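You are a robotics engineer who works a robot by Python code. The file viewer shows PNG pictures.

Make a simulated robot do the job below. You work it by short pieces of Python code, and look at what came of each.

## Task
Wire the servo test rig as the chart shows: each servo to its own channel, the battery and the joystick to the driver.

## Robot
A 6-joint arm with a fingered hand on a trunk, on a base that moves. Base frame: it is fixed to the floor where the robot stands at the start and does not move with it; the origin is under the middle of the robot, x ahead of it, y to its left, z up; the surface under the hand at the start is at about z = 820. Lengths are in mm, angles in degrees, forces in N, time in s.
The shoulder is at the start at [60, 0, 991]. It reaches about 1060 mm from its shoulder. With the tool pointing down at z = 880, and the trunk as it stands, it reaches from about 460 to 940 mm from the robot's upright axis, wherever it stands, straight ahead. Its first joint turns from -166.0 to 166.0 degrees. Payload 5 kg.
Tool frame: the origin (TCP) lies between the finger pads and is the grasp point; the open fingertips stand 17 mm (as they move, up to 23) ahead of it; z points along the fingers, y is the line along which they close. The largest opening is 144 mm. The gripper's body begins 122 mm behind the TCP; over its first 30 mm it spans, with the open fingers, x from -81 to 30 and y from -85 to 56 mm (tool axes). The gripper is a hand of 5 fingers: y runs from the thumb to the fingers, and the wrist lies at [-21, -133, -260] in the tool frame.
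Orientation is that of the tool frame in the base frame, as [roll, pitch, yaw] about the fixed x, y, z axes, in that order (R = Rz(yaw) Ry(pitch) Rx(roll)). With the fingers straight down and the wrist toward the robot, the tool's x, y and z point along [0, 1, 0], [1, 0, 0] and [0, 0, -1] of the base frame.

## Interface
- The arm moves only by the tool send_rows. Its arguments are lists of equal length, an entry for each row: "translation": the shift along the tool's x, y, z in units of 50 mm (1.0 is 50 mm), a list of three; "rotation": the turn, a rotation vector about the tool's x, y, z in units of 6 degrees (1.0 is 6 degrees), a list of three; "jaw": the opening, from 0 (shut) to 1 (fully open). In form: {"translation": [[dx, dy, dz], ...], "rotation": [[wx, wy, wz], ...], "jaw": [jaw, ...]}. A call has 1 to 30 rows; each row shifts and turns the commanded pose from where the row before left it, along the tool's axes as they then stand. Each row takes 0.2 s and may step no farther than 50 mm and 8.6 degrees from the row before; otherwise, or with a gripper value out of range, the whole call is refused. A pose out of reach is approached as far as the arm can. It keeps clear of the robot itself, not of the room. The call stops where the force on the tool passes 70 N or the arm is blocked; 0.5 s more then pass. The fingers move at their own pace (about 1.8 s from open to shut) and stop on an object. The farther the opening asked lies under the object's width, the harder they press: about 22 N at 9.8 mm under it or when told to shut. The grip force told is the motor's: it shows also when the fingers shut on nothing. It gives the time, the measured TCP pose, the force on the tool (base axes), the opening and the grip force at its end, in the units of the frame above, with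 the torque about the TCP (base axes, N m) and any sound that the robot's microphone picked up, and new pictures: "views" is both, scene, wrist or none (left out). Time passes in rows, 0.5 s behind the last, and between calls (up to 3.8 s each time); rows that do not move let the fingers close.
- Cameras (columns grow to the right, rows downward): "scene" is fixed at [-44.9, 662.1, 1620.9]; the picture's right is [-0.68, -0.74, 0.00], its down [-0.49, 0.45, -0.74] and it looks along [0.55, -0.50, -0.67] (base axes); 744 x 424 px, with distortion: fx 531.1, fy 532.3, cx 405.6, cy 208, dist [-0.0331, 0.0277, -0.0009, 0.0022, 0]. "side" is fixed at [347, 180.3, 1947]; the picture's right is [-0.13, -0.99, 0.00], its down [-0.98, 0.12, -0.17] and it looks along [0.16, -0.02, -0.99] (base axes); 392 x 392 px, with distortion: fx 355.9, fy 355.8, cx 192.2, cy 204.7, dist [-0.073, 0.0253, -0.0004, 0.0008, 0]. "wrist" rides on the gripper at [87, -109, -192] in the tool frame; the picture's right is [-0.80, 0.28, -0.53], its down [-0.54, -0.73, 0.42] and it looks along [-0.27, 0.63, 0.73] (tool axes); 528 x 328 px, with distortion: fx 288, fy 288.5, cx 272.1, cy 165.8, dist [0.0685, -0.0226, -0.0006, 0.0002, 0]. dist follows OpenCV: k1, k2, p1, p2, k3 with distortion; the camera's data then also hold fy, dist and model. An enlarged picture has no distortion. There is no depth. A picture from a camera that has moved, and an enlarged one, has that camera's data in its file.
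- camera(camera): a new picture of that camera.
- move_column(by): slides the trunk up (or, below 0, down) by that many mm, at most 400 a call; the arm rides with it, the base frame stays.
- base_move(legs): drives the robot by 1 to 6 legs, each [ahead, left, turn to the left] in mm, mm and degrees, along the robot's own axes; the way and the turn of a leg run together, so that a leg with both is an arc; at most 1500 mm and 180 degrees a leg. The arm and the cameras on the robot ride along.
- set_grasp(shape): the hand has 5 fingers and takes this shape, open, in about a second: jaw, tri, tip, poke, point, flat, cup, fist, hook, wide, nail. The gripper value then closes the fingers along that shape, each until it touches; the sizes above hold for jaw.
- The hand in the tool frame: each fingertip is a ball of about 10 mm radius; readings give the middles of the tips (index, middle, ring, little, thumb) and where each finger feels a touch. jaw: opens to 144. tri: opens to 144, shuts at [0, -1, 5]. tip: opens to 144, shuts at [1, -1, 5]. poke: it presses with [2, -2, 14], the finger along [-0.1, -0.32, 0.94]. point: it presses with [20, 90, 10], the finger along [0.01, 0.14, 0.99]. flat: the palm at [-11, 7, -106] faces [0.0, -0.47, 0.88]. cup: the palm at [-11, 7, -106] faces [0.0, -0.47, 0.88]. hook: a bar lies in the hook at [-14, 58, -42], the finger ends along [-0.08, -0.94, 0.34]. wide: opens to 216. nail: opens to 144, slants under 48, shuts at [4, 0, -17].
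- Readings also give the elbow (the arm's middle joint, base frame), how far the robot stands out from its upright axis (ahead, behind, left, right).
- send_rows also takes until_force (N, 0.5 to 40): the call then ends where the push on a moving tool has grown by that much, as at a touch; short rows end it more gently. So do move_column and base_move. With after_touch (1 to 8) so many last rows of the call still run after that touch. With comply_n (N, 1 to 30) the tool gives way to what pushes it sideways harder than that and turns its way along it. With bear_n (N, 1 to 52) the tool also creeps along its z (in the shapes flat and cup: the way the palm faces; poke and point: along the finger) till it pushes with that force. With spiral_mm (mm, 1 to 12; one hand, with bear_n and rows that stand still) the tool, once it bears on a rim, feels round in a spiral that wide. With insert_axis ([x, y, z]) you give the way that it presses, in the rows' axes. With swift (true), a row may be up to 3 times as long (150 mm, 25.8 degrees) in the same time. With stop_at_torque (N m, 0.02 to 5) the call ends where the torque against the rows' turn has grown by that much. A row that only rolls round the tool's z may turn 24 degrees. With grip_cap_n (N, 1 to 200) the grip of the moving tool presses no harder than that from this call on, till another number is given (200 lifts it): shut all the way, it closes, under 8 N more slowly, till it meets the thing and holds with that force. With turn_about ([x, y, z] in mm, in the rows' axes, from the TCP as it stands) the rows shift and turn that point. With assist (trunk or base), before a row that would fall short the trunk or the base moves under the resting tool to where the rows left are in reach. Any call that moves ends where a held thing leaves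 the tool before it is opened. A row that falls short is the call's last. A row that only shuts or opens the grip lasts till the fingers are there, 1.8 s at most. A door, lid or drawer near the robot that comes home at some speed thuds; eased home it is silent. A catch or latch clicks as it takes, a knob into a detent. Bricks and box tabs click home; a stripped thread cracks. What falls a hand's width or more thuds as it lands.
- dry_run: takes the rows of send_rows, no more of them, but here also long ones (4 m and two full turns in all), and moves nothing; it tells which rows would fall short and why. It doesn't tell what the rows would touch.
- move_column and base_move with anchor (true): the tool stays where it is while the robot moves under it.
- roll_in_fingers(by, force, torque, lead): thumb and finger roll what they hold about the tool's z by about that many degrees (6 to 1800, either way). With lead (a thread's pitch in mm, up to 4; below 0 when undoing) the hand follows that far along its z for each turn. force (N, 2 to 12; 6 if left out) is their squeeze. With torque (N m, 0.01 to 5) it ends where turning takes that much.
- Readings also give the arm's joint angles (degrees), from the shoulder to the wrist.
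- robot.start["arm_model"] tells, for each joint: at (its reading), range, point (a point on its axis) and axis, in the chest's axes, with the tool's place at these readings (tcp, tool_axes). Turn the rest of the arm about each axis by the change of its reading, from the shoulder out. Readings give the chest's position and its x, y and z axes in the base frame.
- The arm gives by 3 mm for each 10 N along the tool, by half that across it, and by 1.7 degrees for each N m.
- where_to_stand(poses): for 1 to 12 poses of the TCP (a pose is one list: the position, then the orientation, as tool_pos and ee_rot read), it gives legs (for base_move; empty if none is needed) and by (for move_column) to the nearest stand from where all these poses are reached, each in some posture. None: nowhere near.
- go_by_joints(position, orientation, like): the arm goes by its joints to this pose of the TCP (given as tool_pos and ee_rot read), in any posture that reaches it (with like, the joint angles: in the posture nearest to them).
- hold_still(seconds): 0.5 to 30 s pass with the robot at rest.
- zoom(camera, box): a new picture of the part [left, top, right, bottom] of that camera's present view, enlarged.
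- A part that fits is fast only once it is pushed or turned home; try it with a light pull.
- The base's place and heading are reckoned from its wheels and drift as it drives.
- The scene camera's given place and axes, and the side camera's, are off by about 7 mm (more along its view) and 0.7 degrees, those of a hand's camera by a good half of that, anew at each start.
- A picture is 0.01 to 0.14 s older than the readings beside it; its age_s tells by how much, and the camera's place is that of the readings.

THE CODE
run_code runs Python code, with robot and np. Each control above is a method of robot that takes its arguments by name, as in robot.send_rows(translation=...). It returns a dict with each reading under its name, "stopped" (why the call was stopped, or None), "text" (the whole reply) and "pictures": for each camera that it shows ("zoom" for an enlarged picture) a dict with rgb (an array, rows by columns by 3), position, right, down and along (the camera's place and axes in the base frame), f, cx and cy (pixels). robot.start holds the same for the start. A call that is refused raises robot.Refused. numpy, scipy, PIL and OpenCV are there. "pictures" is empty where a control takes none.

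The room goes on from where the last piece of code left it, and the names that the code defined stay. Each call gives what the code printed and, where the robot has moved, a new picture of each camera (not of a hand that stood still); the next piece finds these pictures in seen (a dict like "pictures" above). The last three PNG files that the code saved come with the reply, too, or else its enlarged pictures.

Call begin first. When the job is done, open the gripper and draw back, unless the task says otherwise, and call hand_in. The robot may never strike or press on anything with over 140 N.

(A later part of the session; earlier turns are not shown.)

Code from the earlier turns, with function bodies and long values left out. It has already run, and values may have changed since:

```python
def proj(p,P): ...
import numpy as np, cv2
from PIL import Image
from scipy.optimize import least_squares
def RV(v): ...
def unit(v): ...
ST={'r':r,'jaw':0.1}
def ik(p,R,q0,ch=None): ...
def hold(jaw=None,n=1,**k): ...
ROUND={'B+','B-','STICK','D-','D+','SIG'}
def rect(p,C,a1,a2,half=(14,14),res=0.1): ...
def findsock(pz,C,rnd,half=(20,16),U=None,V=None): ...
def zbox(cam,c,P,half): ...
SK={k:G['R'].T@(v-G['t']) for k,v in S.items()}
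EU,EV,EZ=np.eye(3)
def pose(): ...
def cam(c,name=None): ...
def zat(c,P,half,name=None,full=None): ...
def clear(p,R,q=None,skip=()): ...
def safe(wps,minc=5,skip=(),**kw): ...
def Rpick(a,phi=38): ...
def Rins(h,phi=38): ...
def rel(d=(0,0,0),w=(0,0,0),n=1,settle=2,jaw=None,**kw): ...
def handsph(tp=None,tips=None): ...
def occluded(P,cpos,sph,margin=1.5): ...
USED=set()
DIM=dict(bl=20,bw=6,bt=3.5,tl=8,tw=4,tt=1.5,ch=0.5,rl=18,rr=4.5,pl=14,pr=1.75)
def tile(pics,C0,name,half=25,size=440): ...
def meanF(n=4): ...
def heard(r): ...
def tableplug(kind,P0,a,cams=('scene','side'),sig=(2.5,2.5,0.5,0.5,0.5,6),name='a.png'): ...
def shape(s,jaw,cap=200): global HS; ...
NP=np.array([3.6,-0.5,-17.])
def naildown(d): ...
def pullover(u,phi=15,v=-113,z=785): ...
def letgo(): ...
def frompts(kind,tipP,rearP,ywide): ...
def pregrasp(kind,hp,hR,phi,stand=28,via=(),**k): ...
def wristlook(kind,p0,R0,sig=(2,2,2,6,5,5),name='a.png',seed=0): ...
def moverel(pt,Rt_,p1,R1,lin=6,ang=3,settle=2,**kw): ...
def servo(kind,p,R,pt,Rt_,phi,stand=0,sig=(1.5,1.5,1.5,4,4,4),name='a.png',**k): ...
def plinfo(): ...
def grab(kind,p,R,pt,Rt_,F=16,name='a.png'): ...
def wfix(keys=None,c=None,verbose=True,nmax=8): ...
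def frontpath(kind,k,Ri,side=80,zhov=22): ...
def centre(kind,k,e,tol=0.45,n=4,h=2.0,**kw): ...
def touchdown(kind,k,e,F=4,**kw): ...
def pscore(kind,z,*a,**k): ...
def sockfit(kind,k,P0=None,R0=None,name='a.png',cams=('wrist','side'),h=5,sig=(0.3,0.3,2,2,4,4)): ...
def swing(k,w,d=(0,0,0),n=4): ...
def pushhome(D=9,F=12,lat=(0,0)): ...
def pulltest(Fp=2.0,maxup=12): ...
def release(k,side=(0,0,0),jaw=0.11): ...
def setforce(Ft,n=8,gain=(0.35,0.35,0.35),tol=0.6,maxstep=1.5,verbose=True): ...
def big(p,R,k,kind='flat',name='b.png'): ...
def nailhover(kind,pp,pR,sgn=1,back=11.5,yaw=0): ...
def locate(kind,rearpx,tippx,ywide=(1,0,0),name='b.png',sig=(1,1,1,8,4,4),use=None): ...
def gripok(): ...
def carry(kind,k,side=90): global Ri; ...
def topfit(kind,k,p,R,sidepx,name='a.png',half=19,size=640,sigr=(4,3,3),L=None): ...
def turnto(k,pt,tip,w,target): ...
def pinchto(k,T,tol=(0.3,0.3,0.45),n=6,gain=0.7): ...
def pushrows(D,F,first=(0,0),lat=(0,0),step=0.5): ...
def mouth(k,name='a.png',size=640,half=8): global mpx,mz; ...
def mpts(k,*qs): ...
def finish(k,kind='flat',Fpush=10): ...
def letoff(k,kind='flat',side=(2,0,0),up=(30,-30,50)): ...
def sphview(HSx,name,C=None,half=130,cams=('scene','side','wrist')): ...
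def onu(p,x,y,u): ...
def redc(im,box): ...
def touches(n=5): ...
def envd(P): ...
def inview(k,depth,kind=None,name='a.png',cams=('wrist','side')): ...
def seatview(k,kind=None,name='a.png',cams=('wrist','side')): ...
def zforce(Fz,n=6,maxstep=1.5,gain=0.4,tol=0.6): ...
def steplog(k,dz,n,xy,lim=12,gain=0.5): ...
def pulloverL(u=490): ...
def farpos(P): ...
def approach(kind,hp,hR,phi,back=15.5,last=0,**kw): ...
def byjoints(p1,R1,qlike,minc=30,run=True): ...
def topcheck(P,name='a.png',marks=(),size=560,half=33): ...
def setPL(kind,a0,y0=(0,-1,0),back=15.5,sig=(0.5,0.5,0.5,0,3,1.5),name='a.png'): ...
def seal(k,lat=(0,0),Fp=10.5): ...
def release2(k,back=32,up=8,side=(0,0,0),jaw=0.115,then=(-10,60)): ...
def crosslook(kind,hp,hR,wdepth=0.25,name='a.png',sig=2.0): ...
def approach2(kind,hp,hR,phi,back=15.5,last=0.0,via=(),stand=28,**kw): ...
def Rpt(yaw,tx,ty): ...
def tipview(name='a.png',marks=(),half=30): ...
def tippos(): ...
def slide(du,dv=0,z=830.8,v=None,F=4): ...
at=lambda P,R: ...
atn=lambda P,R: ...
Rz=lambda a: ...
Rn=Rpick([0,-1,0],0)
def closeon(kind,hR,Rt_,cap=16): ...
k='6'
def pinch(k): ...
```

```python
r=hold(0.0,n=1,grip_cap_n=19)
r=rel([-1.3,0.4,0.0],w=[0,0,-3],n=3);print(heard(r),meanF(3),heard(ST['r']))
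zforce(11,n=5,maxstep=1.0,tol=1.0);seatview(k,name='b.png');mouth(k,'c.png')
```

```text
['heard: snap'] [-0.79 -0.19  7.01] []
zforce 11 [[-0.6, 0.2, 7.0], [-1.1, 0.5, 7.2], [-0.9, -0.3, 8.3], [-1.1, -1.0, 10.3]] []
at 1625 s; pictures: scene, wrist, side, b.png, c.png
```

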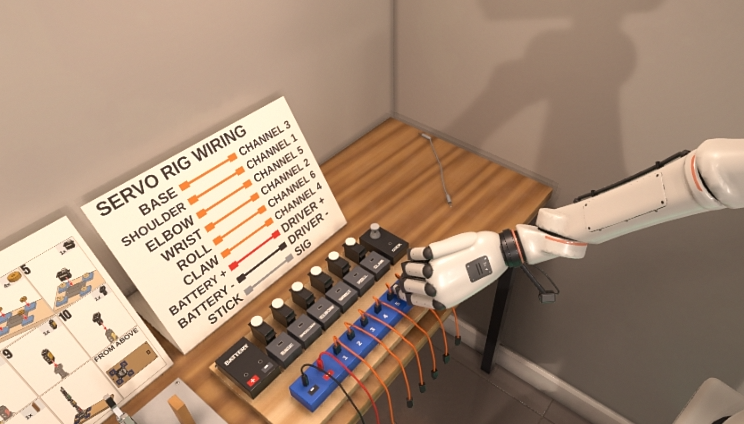

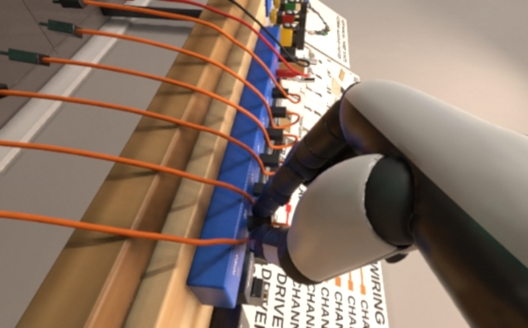

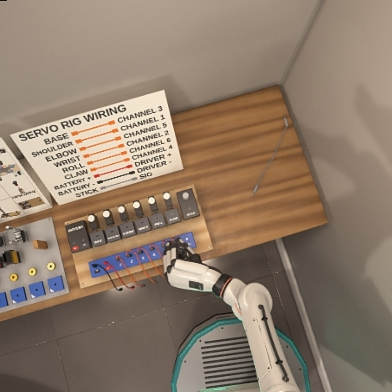

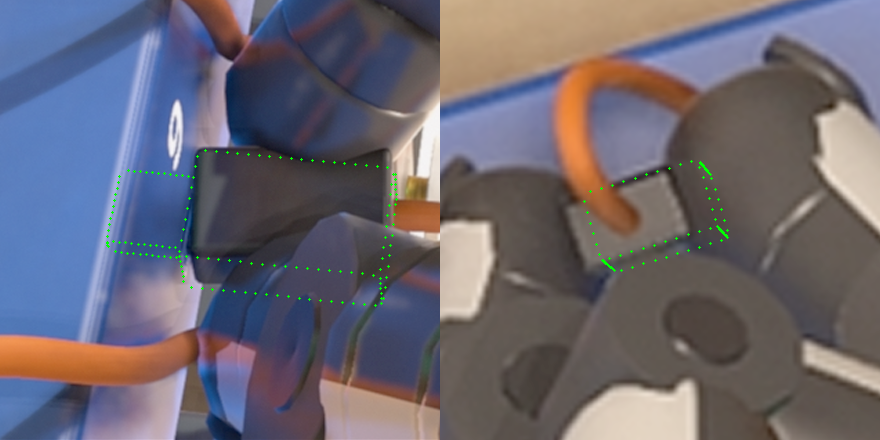

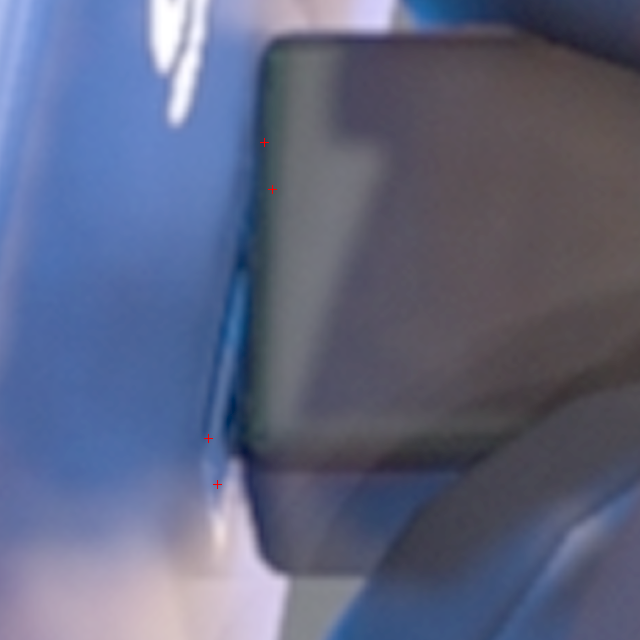

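```python
F=seal(k,lat=(1.6,0.2));seatview(k,name='a.png');mouth(k,'c.png')
```

```text
zforce 10.5 [[-2.9, -1.4, 12.5], [-3.0, -1.4, 12.5], [-2.3, -1.0, 9.5]] []
zforce 0 [[-2.5, -0.7, 9.4], [-1.8, -0.4, 7.3], [-2.7, 0.8, 4.0], [-2.7, 0.9, 1.7], [-2.4, -0.1, 1.0]] []
zforce -3.0 [[-2.7, -0.1, 1.2], [-2.9, 0.9, -0.3], [-2.6, 1.3, -2.7]] []
zforce 7 [[-2.7, 1.4, -2.5], [-3.7, 1.0, 0.4], [-3.1, 1.0, 3.3], [-3.3, -0.5, 5.2], [-4.2, 0.5, 6.4]] []
at 1643 s; pictures: scene, wrist, side, b.png, a.png, c.png
```

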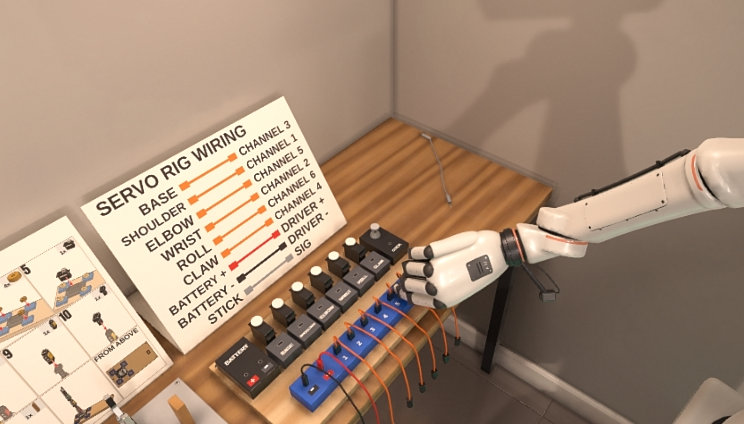

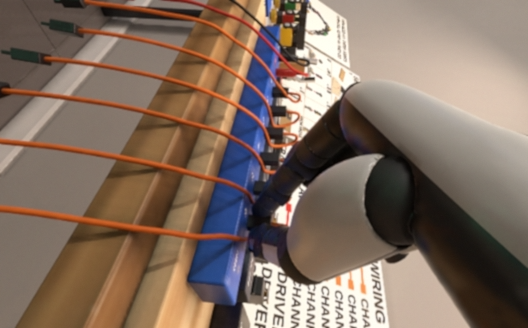

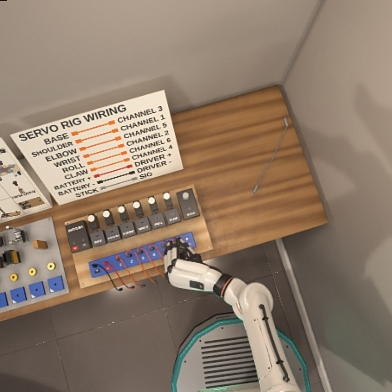

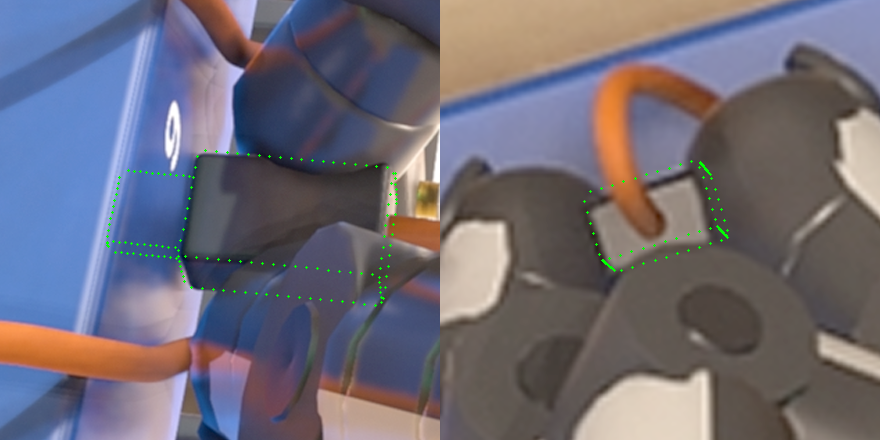

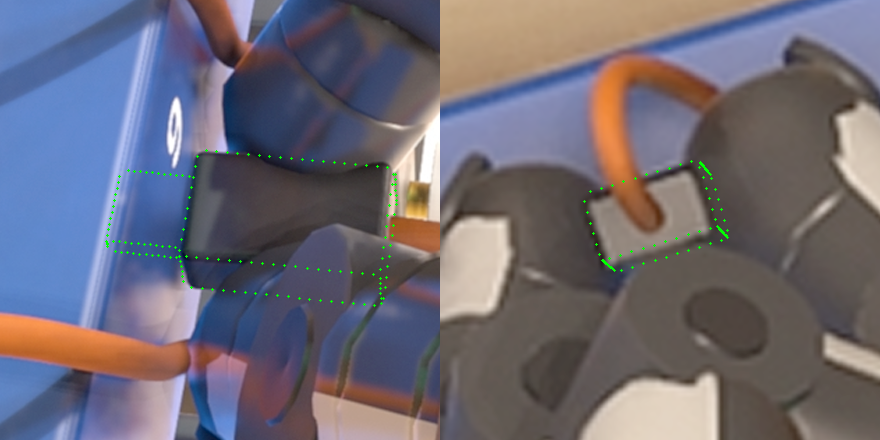

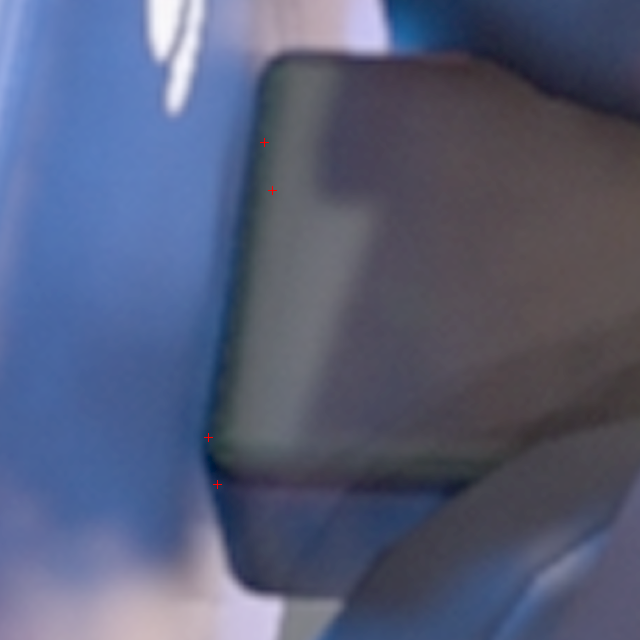

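```python
rel([-1.0,0,2.2],n=2);print(meanF(2))
r=release(k,side=(2,0,0));print(heard(r))
p,R=pose();safe([(p+[60,-90,60],R)],lin=15)
seatview(k,cams=('scene','side'),name='b.png');zat('scene',[200,-60,800],220,'a.png')
```

```text
[-2.12 -0.46  2.95]
z 895.8 p [254.94 -22.13] F [0.77 0.38 0.4 ] w 15.7 g 0.0 touch None | None | []
z 954.2 p [256.72 -40.38] F [ 1.68 -0.28 -0.2 ] w 15.7 g 0.1 touch None | None | []
[]
check: worst (85.9, 'plug6', 'h0', [269.0, -58.0, 966.0]) maxjstep 3.6 ikerr 0.0 qend [ 15. -16.   0. 138. -77. -71.  24.] min|J6| 60.0
t 1652.8 p [ 317.59 -132.62 1014.48] x [-0.16 -0.56 -0.81] z [-0.06  0.83 -0.56] F [0.62 0.1  0.4 ] w 15.7 g 0.0 q [15.1, -16.5, 0.0, 138.3, -77.5, -71.4, 24.0]
at 1653 s; pictures: scene, wrist, side, b.png, a.png
```

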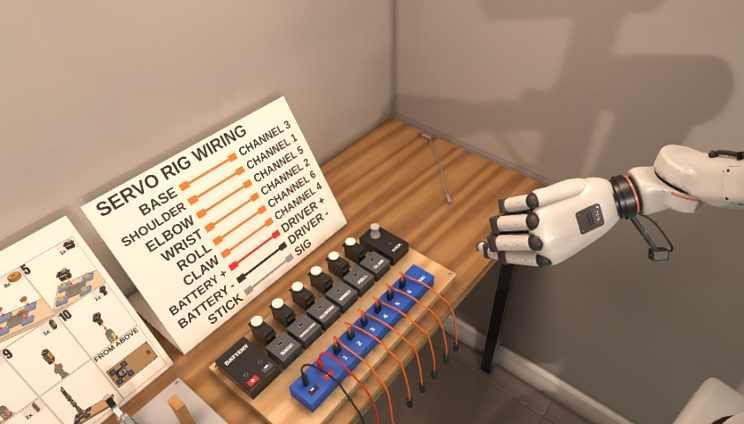

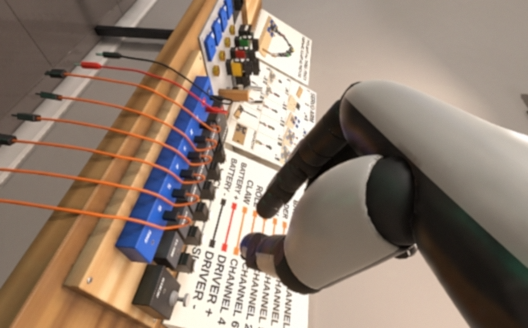

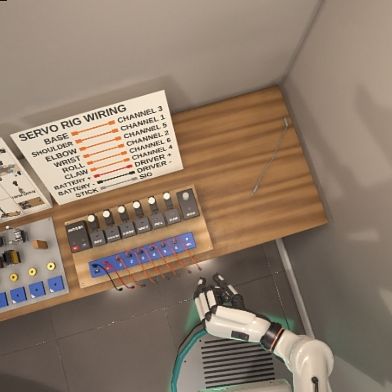

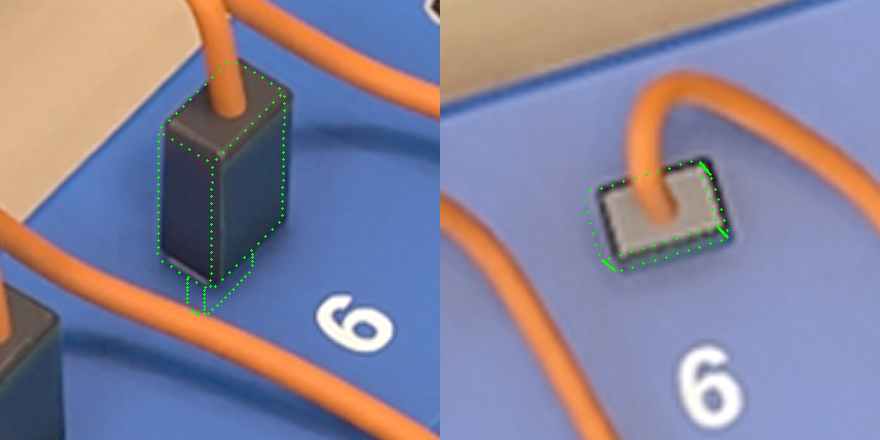

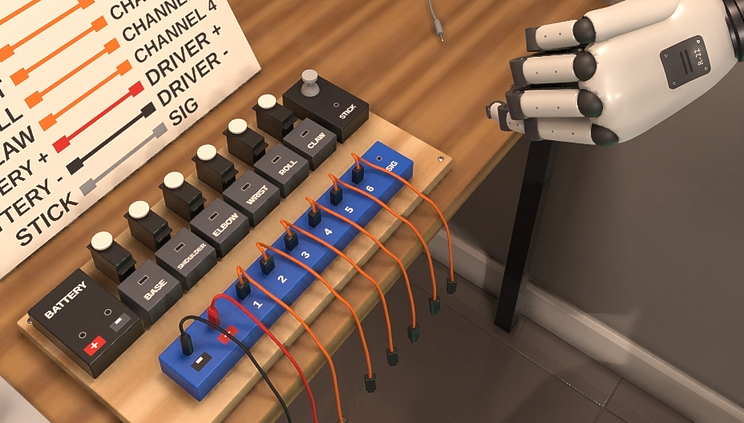

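```python
full=cam('side');REF=[]
for u in (-30,60,150,240,320):
    for v in (-12,78):
        REF.append((u,v,zat('side',np.array([u,v,862.4]),60,full=full)))
def refpatch(C,half,res=0.1):
    z=min(REF,key=lambda r:max(abs(r[0]-C[0]),abs(r[1]-C[1])))[2]
    return rect(z,C,EU,-EV,half,res)
rows=[]
for v in (80,-10):
    rows.append(np.hstack([rect(min(REF,key=lambda r:max(abs(r[0]-u),abs(r[1]-v)))[2],[u,v,862.4],EU,-EV,(14.85,24),0.3)[:,:100] for u in range(-55,350,30)]))
im=np.vstack(rows).copy()
for i,u in enumerate(range(-70,350,30)): cv2.putText(im,str(u),(i*100+1,12),0,0.4,(255,255,0),1);cv2.line(im,(i*100,0),(i*100,20),(255,255,0),1)
Image.fromarray(im).save('a.png');print(im.shape)
C=np.array([543,90,823.5]);pics=[zat(c,C,25) for c in('scene','side')];pxf=tile(pics,C,'b.png',half=28,size=640)
for n in ('plugpts','model','edges','plugmodel'):
    if n in globals(): print(n)
```

```text
(322, 1400, 3)
at 1653 s; pictures: a.png, b.png
```

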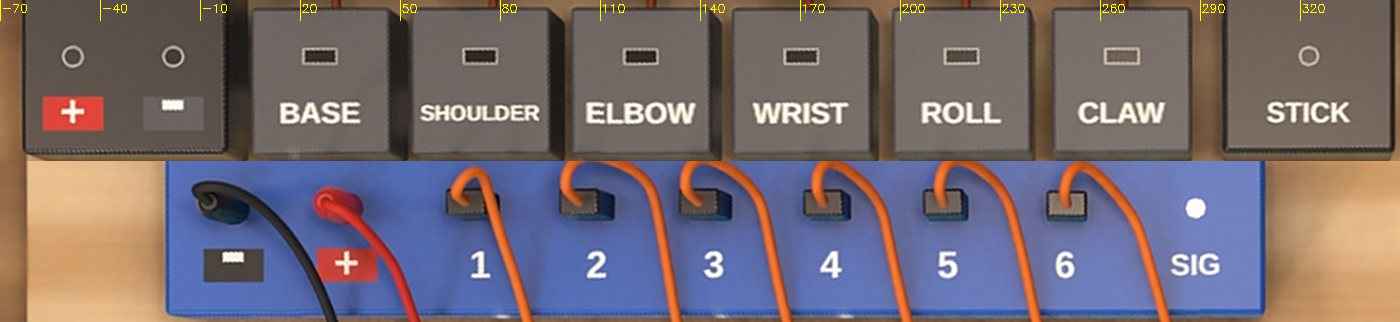

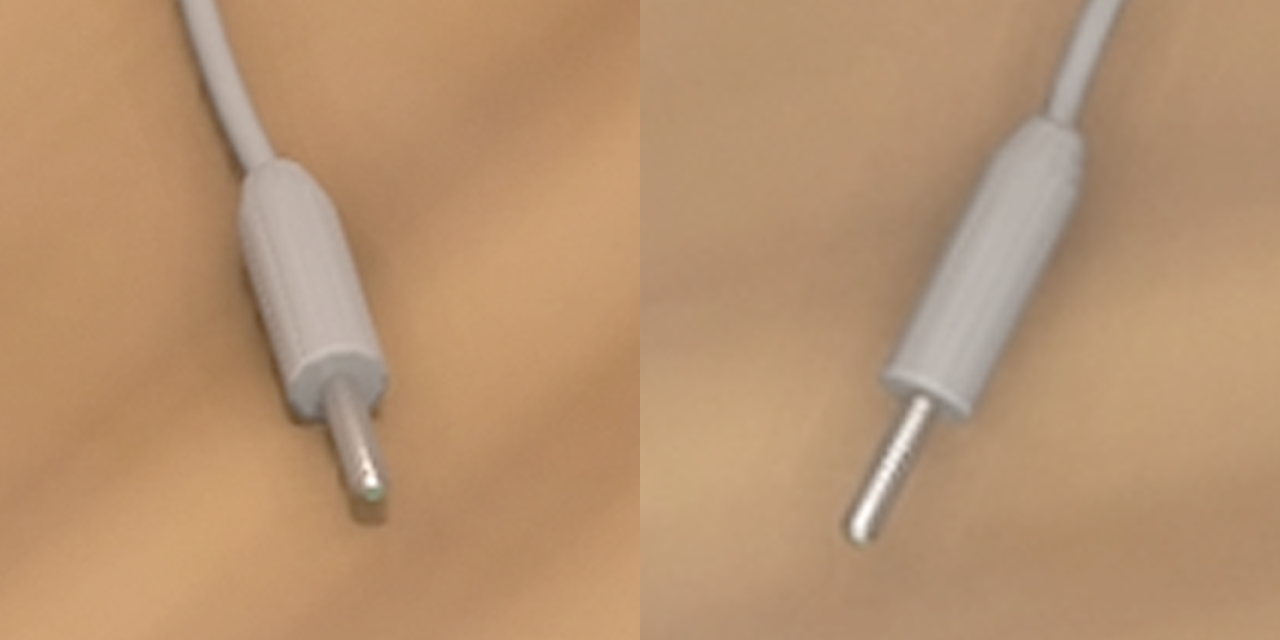

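```python
print(DIM)
offs={}
for kk_ in SK:
    if kk_ in USED: continue
    z=min(REF,key=lambda r:max(abs(r[0]-SK[kk_][0]),abs(r[1]-SK[kk_][1])))[2]
    P,s=findsock(z,SK[kk_],kk_ in ROUND,(10,8),EU,EV);offs[kk_]=SK[kk_]-P;print(kk_,(SK[kk_]-P).round(2),round(s,2))
LP={};LT={}
def hpG(im): 
    g=im[:,:,1].astype('f4');return g-cv2.GaussianBlur(g,(0,0),14)
om=np.mean([o for o in offs.values()],0)
for kk_ in SK:
    hw={'SHOULDER':19,'ELBOW':18,'WRIST':16,'BASE':14,'ROLL':14,'CLAW':15,'STICK':14.5,'SIG':9.5}.get(kk_,5.5)
    C=SK[kk_]+[0,-16.9,0];T_=hpG(refpatch(C,(hw+4,9.5)))[40:-40,40:-40]
    LP['L'+kk_]=C+(offs[kk_] if kk_ in offs and kk_!='SIG' else om);LT['L'+kk_]=(cv2.GaussianBlur(T_,(0,0),1.5),(hw,5.5))
def findlabel(pz,key,half):
    T_,(a,b)=LT[key];C=LP[key];im=hpG(rect(pz,C,EU,-EV,(a+half[0],b+half[1])))
    m=cv2.matchTemplate(im,T_,cv2.TM_CCOEFF_NORMED);_,s,_,(x,y)=cv2.minMaxLoc(m);dx=dy=0
    if 0<x<m.shape[1]-1 and 0<y<m.shape[0]-1:
        dx=.5*(m[y,x-1]-m[y,x+1])/(m[y,x-1]-2*m[y,x]+m[y,x+1]);dy=.5*(m[y-1,x]-m[y+1,x])/(m[y-1,x]-2*m[y,x]+m[y+1,x])
    return C+EU*((x+dx)*.1-half[0])-EV*((y+dy)*.1-half[1]),s
wfix_old=wfix
def wfix(keys=None,c=None,verbose=True,nmax=8):
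    c=c or cam('wrist');sph=handsph();ks=[];ALL={**{k:SK[k] for k in SK if k not in USED},**LP}
    for k in keys or ALL:
        P=ALL[k];u,v=proj(c,P)[0];d=P-c['position']
        if 12<u<516 and 12<v<316 and d@c['along']>50 and -d[2]/np.linalg.norm(d)>0.09 and not occluded(P[None],c['position'],sph,4)[0]: ks.append(k)
    ks.sort(key=lambda k:np.linalg.norm(ALL[k]-c['position']));ks=ks[:nmax+3]
    Z={k:zbox('wrist',c,ALL[k],20) for k in ks};x=np.zeros(6);o=[]
    def shifted(z,x):
        q=dict(z);R=RV(x[3:]);q['position']=z['position']+x[:3]
        for a in('right','down','along'): q[a]=R@z[a]
        return q
    for half,hl in(((22,20),(13,14)),((10,8),(3.5,3.5))):
        o=[]
        for k in ks:
            z=shifted(Z[k],x);P,s=findlabel(z,k,hl) if k in LP else findsock(z,SK[k],k in ROUND,half,EU,EV)
            if s>0.55: o.append((k,Z[k]['position'],RV(x[3:]).T@unit(P-z['position'])))
        def f(x):
            R=RV(x[3:]);res=[]
            for k,cp,d in o:
                e=ALL[k]-(cp+x[:3]);d=R@d;res+=list((e-d*(e@d))/(0.09 if k in LP else 0.06))
            return np.r_[res,x[:3]/2.5,x[3:]/0.25]
        s=least_squares(f,x,loss='soft_l1');s=least_squares(f,s.x,loss='cauchy',f_scale=2);x=s.x
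    E=np.linalg.norm(s.fun[:-6].reshape(-1,3),axis=1);good=[a[0] for a,e in zip(o,E) if e<3];wfix.res={a[0]:(e*0.09).round(2).tolist() for a,e in zip(o,s.fun[:-6].reshape(-1,3))}
    if verbose: print('wfix',good,'of',len(ks),x)
    corr=lambda z:shifted(z,x);corr.n=len(good);corr.c=corr(c);return corr
c=cam('wrist');wfix_old(c=c);wfix(c=c);print(wfix.res)
Image.fromarray(np.clip(np.vstack([np.pad(LT[k_][0],((0,2),(0,400-LT[k_][0].shape[1]))) for k_ in LT]).reshape(3,-1,400).transpose(1,0,2).reshape(-1,1200)+100,0,255).astype('u1')).save('a.png')
```

```text
{'bl': 20.0, 'bw': 6.0, 'bt': 3.5, 'tl': 7.8, 'tw': 4.1, 'tt': 1.25, 'ch': 0.55, 'rl': 20, 'rr': 5.0, 'pl': 14, 'pr': 1.75}
B+ [-0.02  0.06  0.  ] 0.81
B- [-0.06  0.04  0.  ] 0.8
BASE [ 0.06 -0.02  0.  ] 0.82
SHOULDER [ 0.06 -0.03  0.  ] 0.81
ELBOW [0.   0.06 0.  ] 0.81
WRIST [-0.03  0.06  0.  ] 0.81
ROLL [ 0.03 -0.02  0.  ] 0.83
CLAW [ 0.04 -0.02  0.  ] 0.85
STICK [ 0.01 -0.14  0.  ] 0.73
SIG [ 0.05 -0.08  0.  ] 0.51
wfix ['SIG', 'STICK', 'CLAW', 'B-', 'B+'] of 10 [-2.84 -0.3   0.66  0.02 -0.14  0.04]
wfix ['LSIG', 'SIG', 'L6', 'L5', 'L4', 'LSTICK', 'L3', 'STICK', 'LCLAW', 'L2', 'CLAW'] of 11 [-2.69 -0.3   0.82 -0.   -0.11  0.05]
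{'LSIG': [-0.01, 0.04, 0.07], 'SIG': [0.0, -0.04, -0.08], 'L6': [0.02, 0.0, -0.02], 'L5': [-0.01, -0.01, -0.02], 'L4': [-0.01, -0.0, 0.02], 'LSTICK': [-0.04, 0.03, 0.08], 'L3': [-0.02, -0.01, 0.02], 'STICK': [-0.03, -0.01, 0.0], 'LCLAW': [-0.01, 0.04, 0.1], 'L2': [0.01, 0.01, -0.0], 'CLAW': [0.07, -0.01, -0.1]}
at 1653 s; pictures: a.png
```

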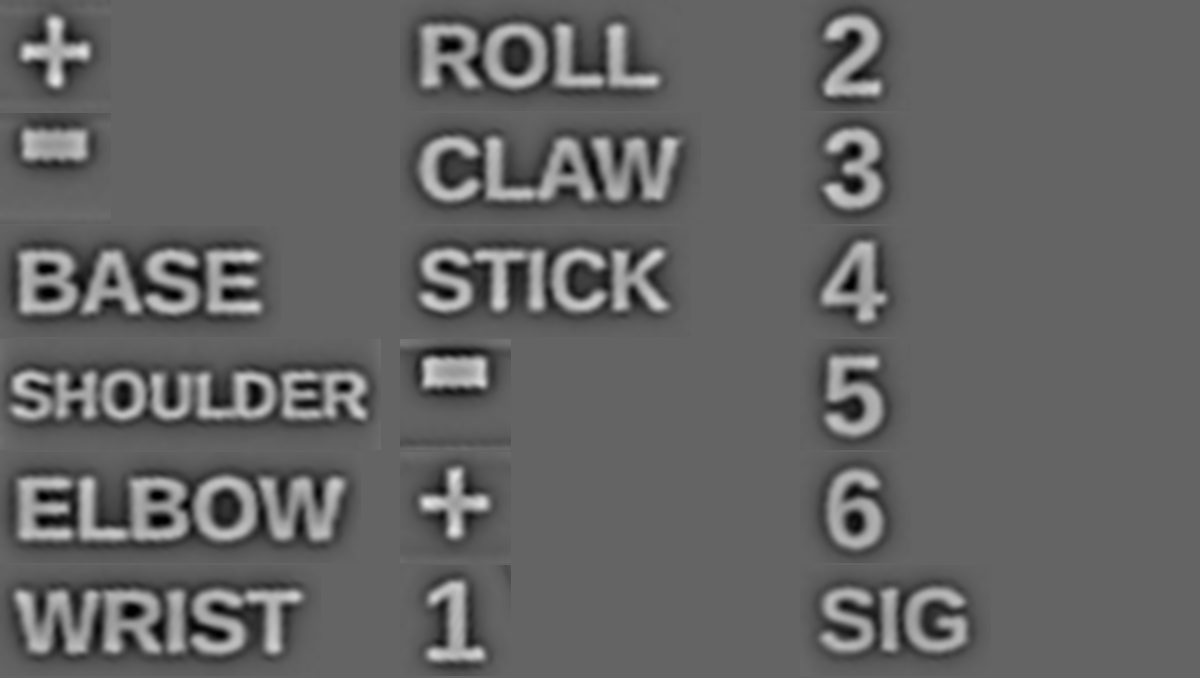

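```python
DIM['rr']=4.45
gp,gR=tableplug('round',(537,84),(-0.65,-0.76),name='b.png',sig=(3,3,0.5,0.5,0.5,8));gp[2]=823.8
r=safe([(np.array([420,-100,1020.]),Rn)],lin=25)
shape('nail',0.135)
Rq_=Rpick(gR[:,0]*[1,1,0],0);tg=gp-11.5*gR[:,0];tg[2]=831.8
print(clear(tg-Rq_@NP,Rq_,ik(tg-Rq_@NP,Rq_,np.array(ST['r']['joint angles']))[0],('table',))[:2])
r=safe([(np.array([500,40,920.]),Rq_)],lin=25)
d=nailhover('round',gp,gR,sgn=1,back=11.5)
```

```text
plug [537.35  84.44 823.44] d [ 0.35  0.44 -0.36] hand off [0. 0. 0.] score 0.38 axis [-0.71 -0.71  0.  ] wide [ 0.71 -0.71  0.  ]
check: worst (144.0, 'wallR', 'h37', [420.0, -100.0, 1020.0]) maxjstep 9.2 ikerr 0.0 qend [  12.   22.    0.   76. -106. -118.  108.] min|J6| 72.0
t 1655.3 p [ 421.96  -94.2  1019.08] x [ 0. -1.  0.] z [ 0.  0. -1.] F [-0.36 -0.34  0.3 ] w 15.7 g 0.0 q [12.1, 22.7, 0.0, 75.5, -106.0, -118.0, 107.6] 
[(40.2, 'wallR', 'h37'), (105.6, 'leg', 'h10')]
check: worst (87.9, 'wallR', 'h37', [500.0, 40.0, 920.0]) maxjstep 5.2 ikerr 0.0 qend [  16.   35.    0.   71. -120.  -77.  118.] min|J6| 77.0
t 1661.9 p [502.47  37.01 923.48] x [-0.71 -0.71  0.01] z [-0.   -0.01 -1.  ] F [-0.49  0.08 -0.7 ] w 20.6 g 0.1 q [15.8, 34.8, 0.0, 70.8, -119.5, -78.2, 118.6] 
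check: worst (7.8, 'table', 'h10', [548.0, 96.0, 824.0]) maxjstep 4.6 ikerr 0.0 qend [  17.   53.    0.   54. -119.  -77.  115.] min|J6| 77.0
t 1664.2 p [547.47 100.39 822.28] x [-0.7  -0.71 -0.01] z [ 0.  0. -1.] F [-0.36  0.26  0.4 ] w 20.6 g 0.1 q [17.0, 53.5, 0.0, 53.7, -119.3, -76.7, 115.2] 
plug [537.72  84.18 822.57] d [ 0.37 -0.27 -1.23] hand off [0. 0. 0.] score 0.51 axis [-0.7  -0.72 -0.  ] wide [ 0.72 -0.7   0.  ]
true tool [547.22 100.68 821.93] minus reading [-0.25  0.29 -0.35]
to go [ 0.44 -5.14 -7.12]
at 1664 s; pictures: scene, wrist, side, b.png, a.png
```

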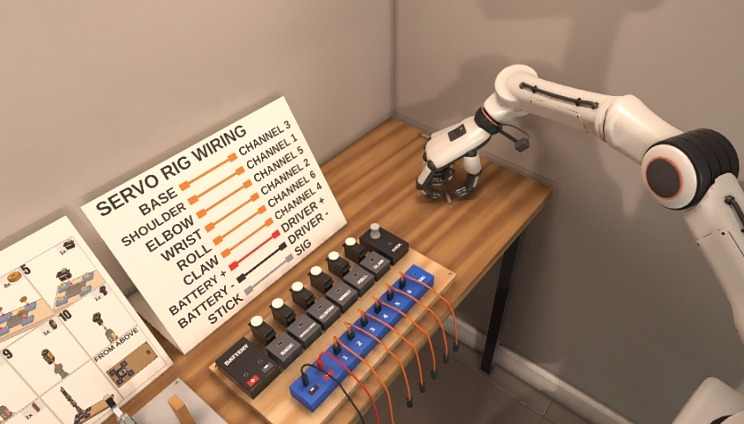

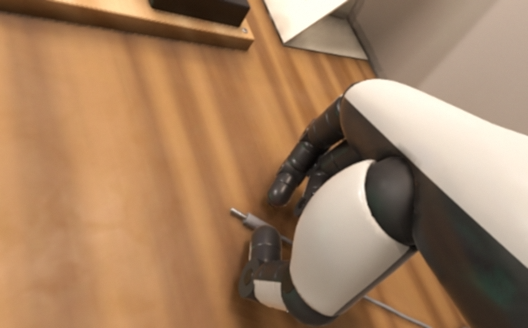

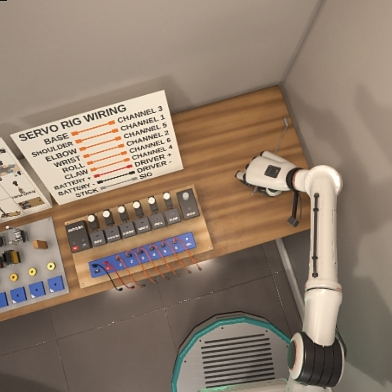

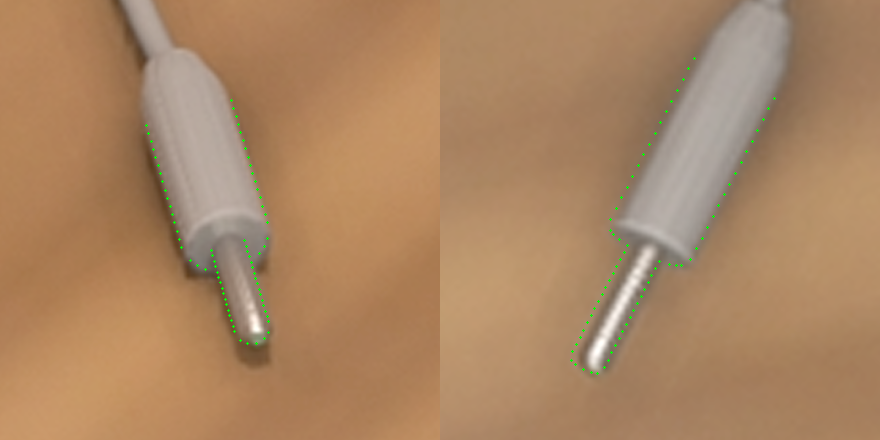

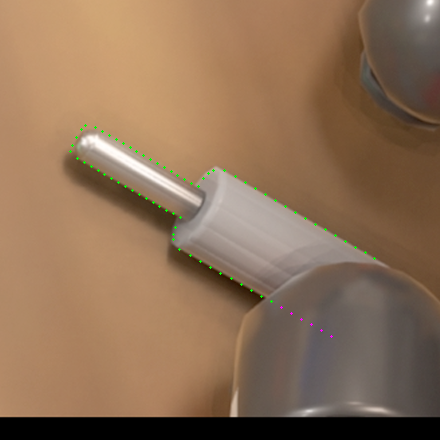

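```python
naildown(d);print(gripok())
if gripok():
    r=safe([atn([505,20,838],RV([0,0,-25])@Rn),atn([488,-40,838],RV([0,0,-10])@Rn)],lin=10,ang=4);print(gripok())
    z=zat('wrist',pose()[0]+pose()[1]@np.array([3,0,-8]),30,'a.png')
    for v_ in (-98,-102,-106):
        Re=Rins([0,1,0],15);P=np.array([485,v_,790.])-Re@np.array([3,0,-8]);print(v_,clear(P,Re)[:2])
```

```text
z 813.2 p [547.33  93.52] F [0.59 0.51 1.7 ] w 20.0 g 0.1 touch [[8.6, 14.9, -4.9], None, None, None, None] | stopped in row 12: the force on the tool changed by as much as was asked; the commanded pose now lies on the row's line, as far along as the tool got | []
z 811.5 p [547.65  93.06] F [-0.07 -0.39  1.9 ] w 2.3 g 5.2 touch [[4.7, 2.3, -9.1], None, None, None, [2.8, -4.3, -12.9]] | None | ['mean force: [0.14, 0.05, 1.99]']
z 825.4 p [547.65  93.67] F [-0.76  0.33  0.5 ] w 1.8 g 5.2 touch [[3.3, 1.9, -10.2], None, None, None, [1.2, -5.2, -11.4]] | None | ['mean force: [-0.56, -0.09, 0.56]']
True
check: worst (10.5, 'table', 'h10', [537.0, 76.0, 827.0]) maxjstep 3.6 ikerr 0.0 qend [  17.   40.    0.   76. -116.  -94.   90.] min|J6| 79.0
t 1674.8 p [488.01 -35.9  830.98] x [-0.18 -0.98 -0.01] z [-0.    0.01 -1.  ] F [0.4  0.54 0.7 ] w 1.6 g 4.4 q [16.8, 39.9, 0.0, 76.0, -115.3, -93.7, 89.7] 
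True
-98 [(14.2, 'table', 'h10'), (79.0, 'wallR', 'h37')]
-102 [(18.2, 'table', 'h10'), (79.0, 'wallR', 'h37')]
-106 [(22.1, 'table', 'h10'), (79.0, 'wallR', 'h37')]
at 1675 s; pictures: scene, wrist, side, a.png
```

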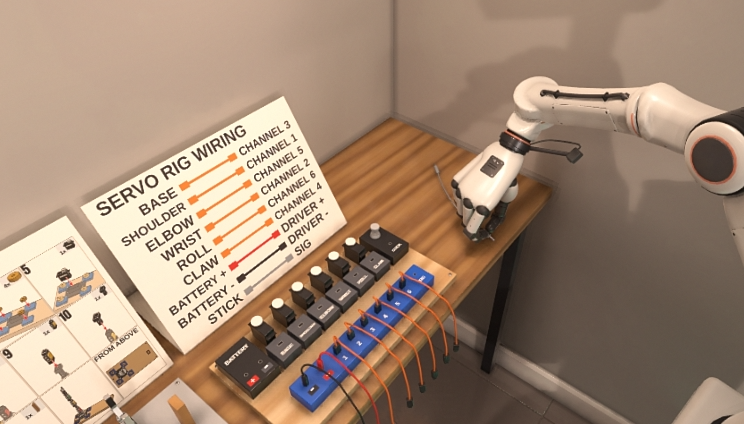

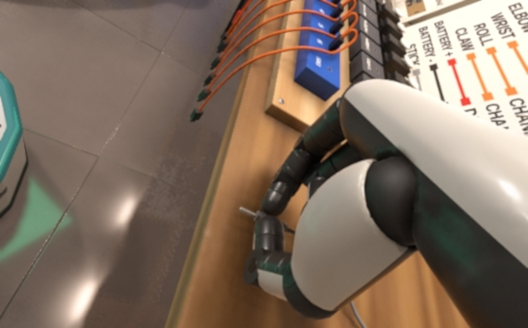

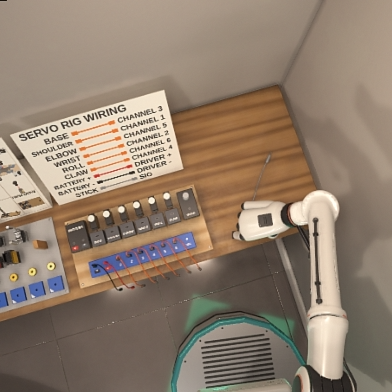

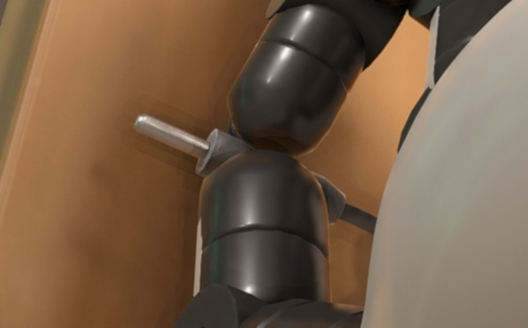

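```python
r=pullover(490,phi=15,v=-104,z=783);print(gripok())
C=np.array([495,-95,795.]);pics=[zat(c,C,60) for c in('scene','side','wrist')];pxf=tile(pics,C,'a.png',half=60)
```

```text
check: worst (12.0, 'table', 'h10', [490.0, -77.0, 828.0]) maxjstep 10.1 ikerr 0.0 qend [ 36.  36.   0. 127. -60. -92. -36.] min|J6| 71.0
t 1680.1 p [491.24 -98.92 783.68] x [ 0.01 -0.27 -0.96] z [-0.    0.96 -0.27] F [0.51 0.02 1.3 ] w 1.5 g 5.2 q [36.5, 35.5, 0.0, 127.2, -61.1, -91.2, -36.1] 
True
at 1681 s; pictures: scene, wrist, side, a.png
```

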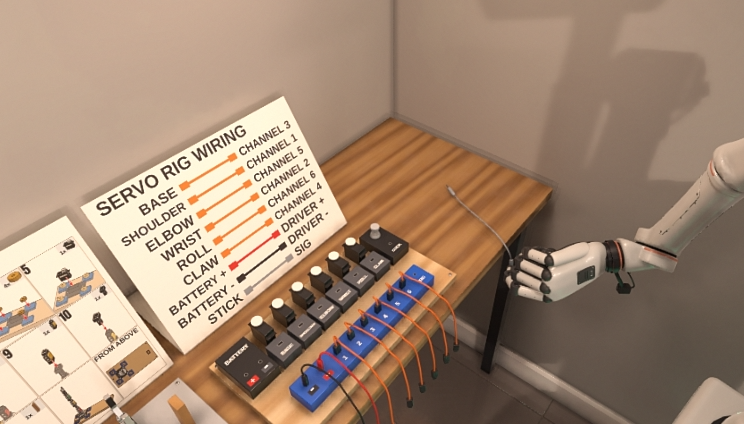

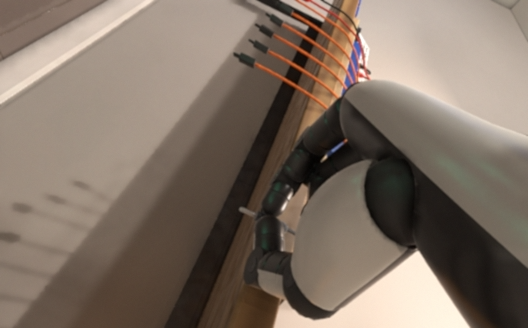

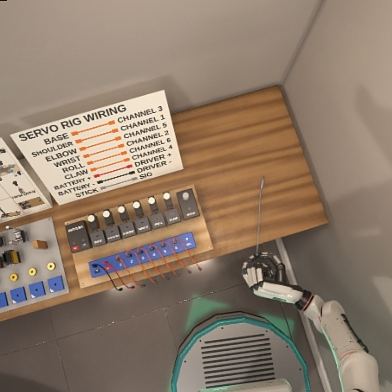

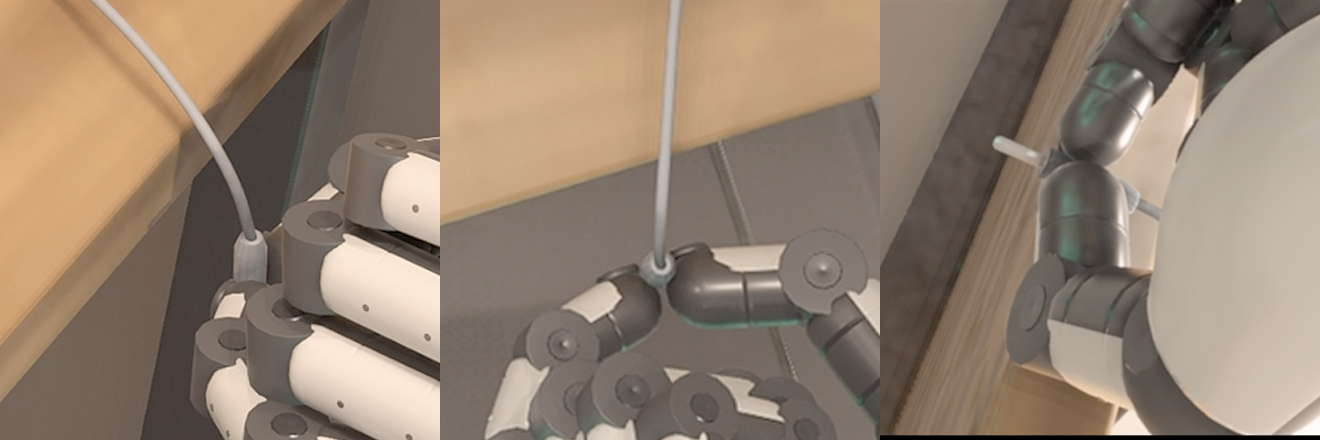

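```python
p,R=pose();Pv=p+R@np.array([-12,0,-10]);dR=RV([-15,0,0])
r=safe([(Pv+[0,0,-4]+dR@(p-Pv),dR@R)],lin=3,ang=3)
a=zat('scene',C,130)
for j in (0.05,0.07,0.09,0.12): hold(j,n=2)
hold(0.2,n=3);b=zat('scene',C,130)
Image.fromarray(np.hstack([a['rgb'],b['rgb']])).save('a.png')
```

```text
check: worst (25.7, 'table', 'h10', [491.0, -100.0, 782.0]) maxjstep 5.9 ikerr 0.0 qend [ 34.  28.   0. 126. -74. -78. -20.] min|J6| 78.0
t 1682.8 p [ 487.32 -100.49  778.18] x [ 0.01 -0.5  -0.87] z [-0.01  0.87 -0.5 ] F [ 0.2  -0.03 -0.6 ] w 1.5 g 4.9 q [33.5, 28.5, 0.0, 125.8, -73.6, -78.4, -20.6]
at 1695 s; pictures: scene, wrist, side, a.png
```

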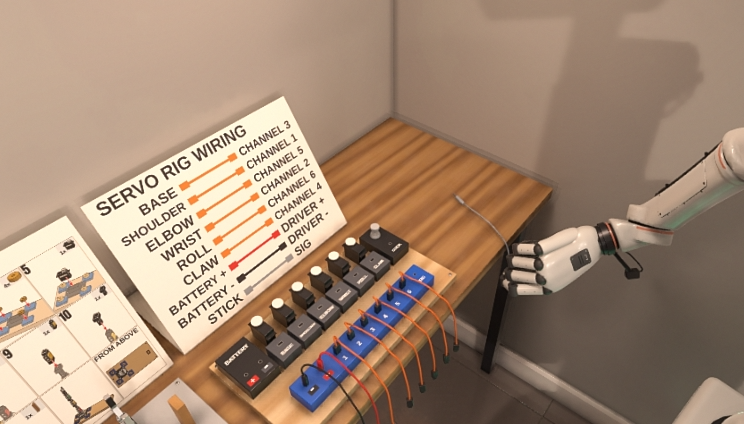

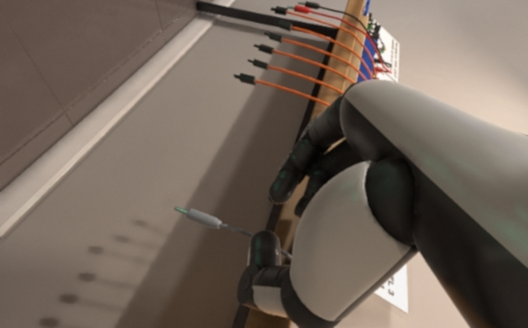

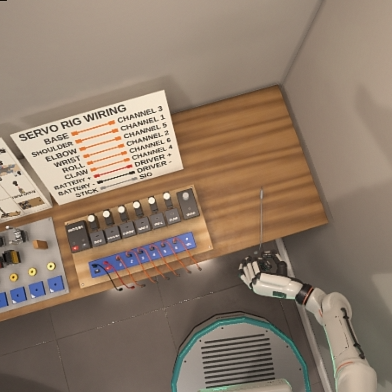

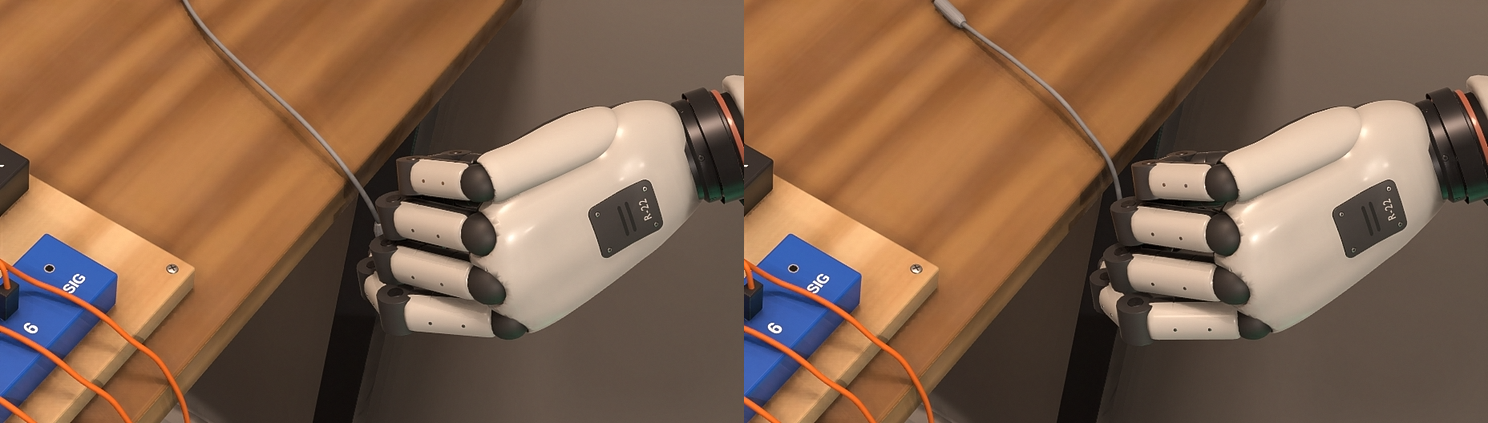

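```python
rel([0,-25,0],n=8);rel([0,-50,-30],n=7);shape('tip',0.15);hold(n=3)
C=np.array([497,-100,740.]);pics=[zat(c,C,45) for c in('scene','side','wrist')];pxf=tile(pics,C,'a.png',half=45)
```

```text
at 1704 s; pictures: scene, wrist, side, a.png
```

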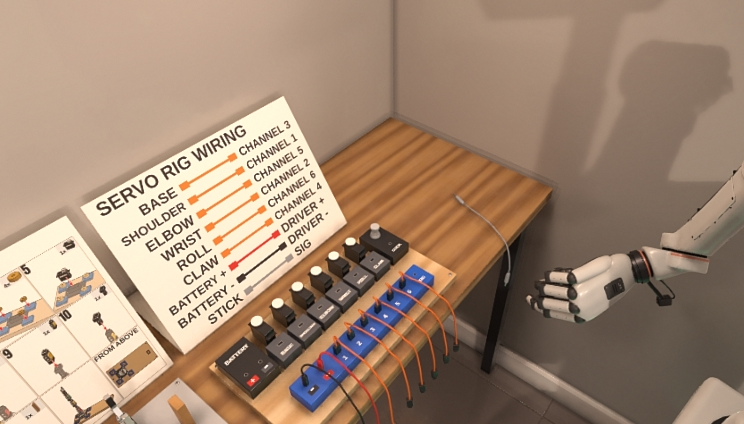

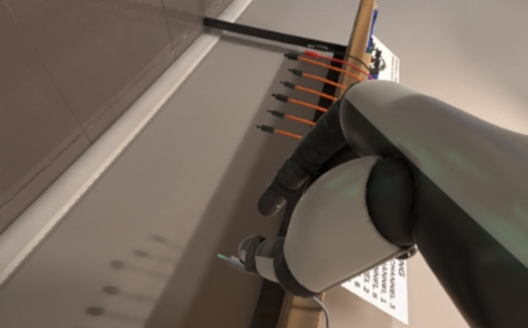

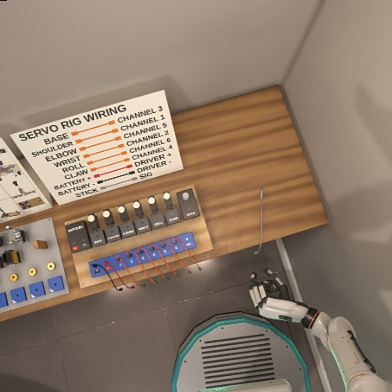

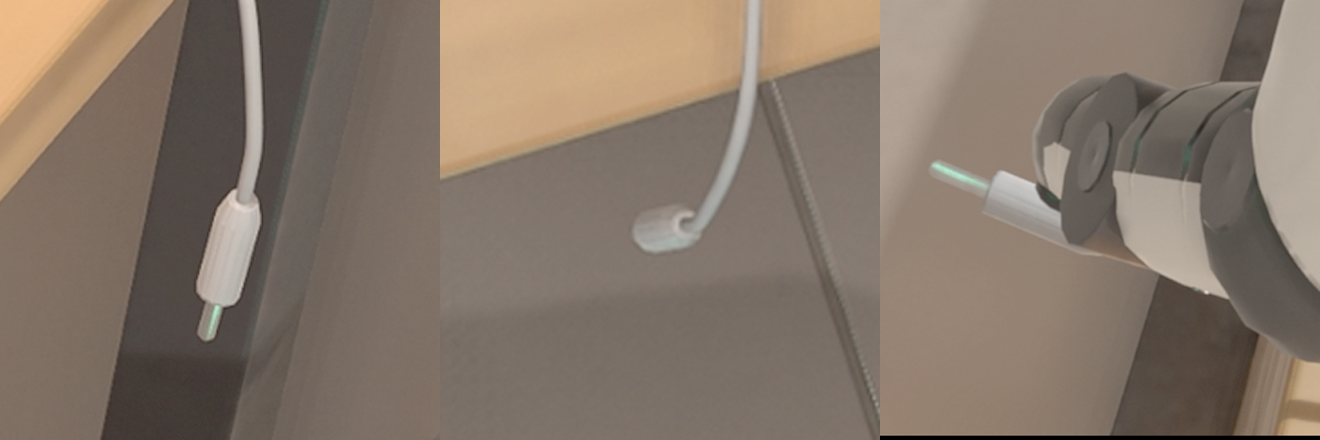

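```python
hp,hR=locate('round',[(244,200),(688,220)],[(206,338),(932,166)])
pt,Rt_=approach2('round',hp,hR,35)
```

```text
(array([ 502.11, -101.87,  742.93]), [0.32, 0.32]) (array([ 497.51, -102.2 ,  703.57]), [0.06, 0.06]) 39.63236590404509
plug [ 498.57 -102.1   718.04] d [-0.56 -0.01  0.57] hand off [-0.38  0.27  0.62] score 0.51 axis [-0.1  0.  -1. ] wide [ 1.  -0.  -0.1]
grasp clearance [(33.7, 'table', 'h26'), (49.3, 'wallR', 'h37')]
check: worst (46.4, 'wallR', 'h37', [502.0, -149.0, 767.0]) maxjstep 8.2 ikerr 0.0 qend [ 38.  33.   0. 124. -78. -82. -14.] min|J6| 82.0
t 1705.0 p [ 499.95 -128.38  751.18] x [-0.08 -0.58 -0.81] z [-0.06  0.82 -0.57] F [0.79 0.47 0.2 ] w 22.1 g 0.2 q [37.4, 32.7, 0.0, 123.6, -77.6, -82.1, -13.7] 
plug [ 498.82 -101.83  717.39] d [ 0.25  0.26 -0.66] hand off [0. 0. 0.] score 0.32 axis [-0.09  0.01 -1.  ] wide [ 1.   -0.   -0.09]
   to go [-0.29 -2.69 14.01]
plug [ 500.11 -101.49  718.15] d [1.54 0.61 0.11] hand off [0. 0. 0.] score 0.26 axis [-0.09  0.01 -1.  ] wide [ 1.   -0.   -0.09]
   to go [ 1.04  0.47 11.18]
plug [ 499.69 -100.96  717.35] d [ 1.12  1.13 -0.69] hand off [0. 0. 0.] score 0.25 axis [-0.09  0.01 -1.  ] wide [ 1.   -0.   -0.09]
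   to go [0.18 0.78 0.12]
plug [ 499.78 -101.12  717.41] d [ 1.21  0.98 -0.63] hand off [0. 0. 0.] score 0.25 axis [-0.09  0.01 -1.  ] wide [ 1.   -0.   -0.09]
== residual [0.17 0.76 0.08] [0.05 0.29 0.03]
target in tool (reading) [0.35 2.05 4.31]
at 1707 s; pictures: scene, wrist, side, b.png, c.png, a.png
```

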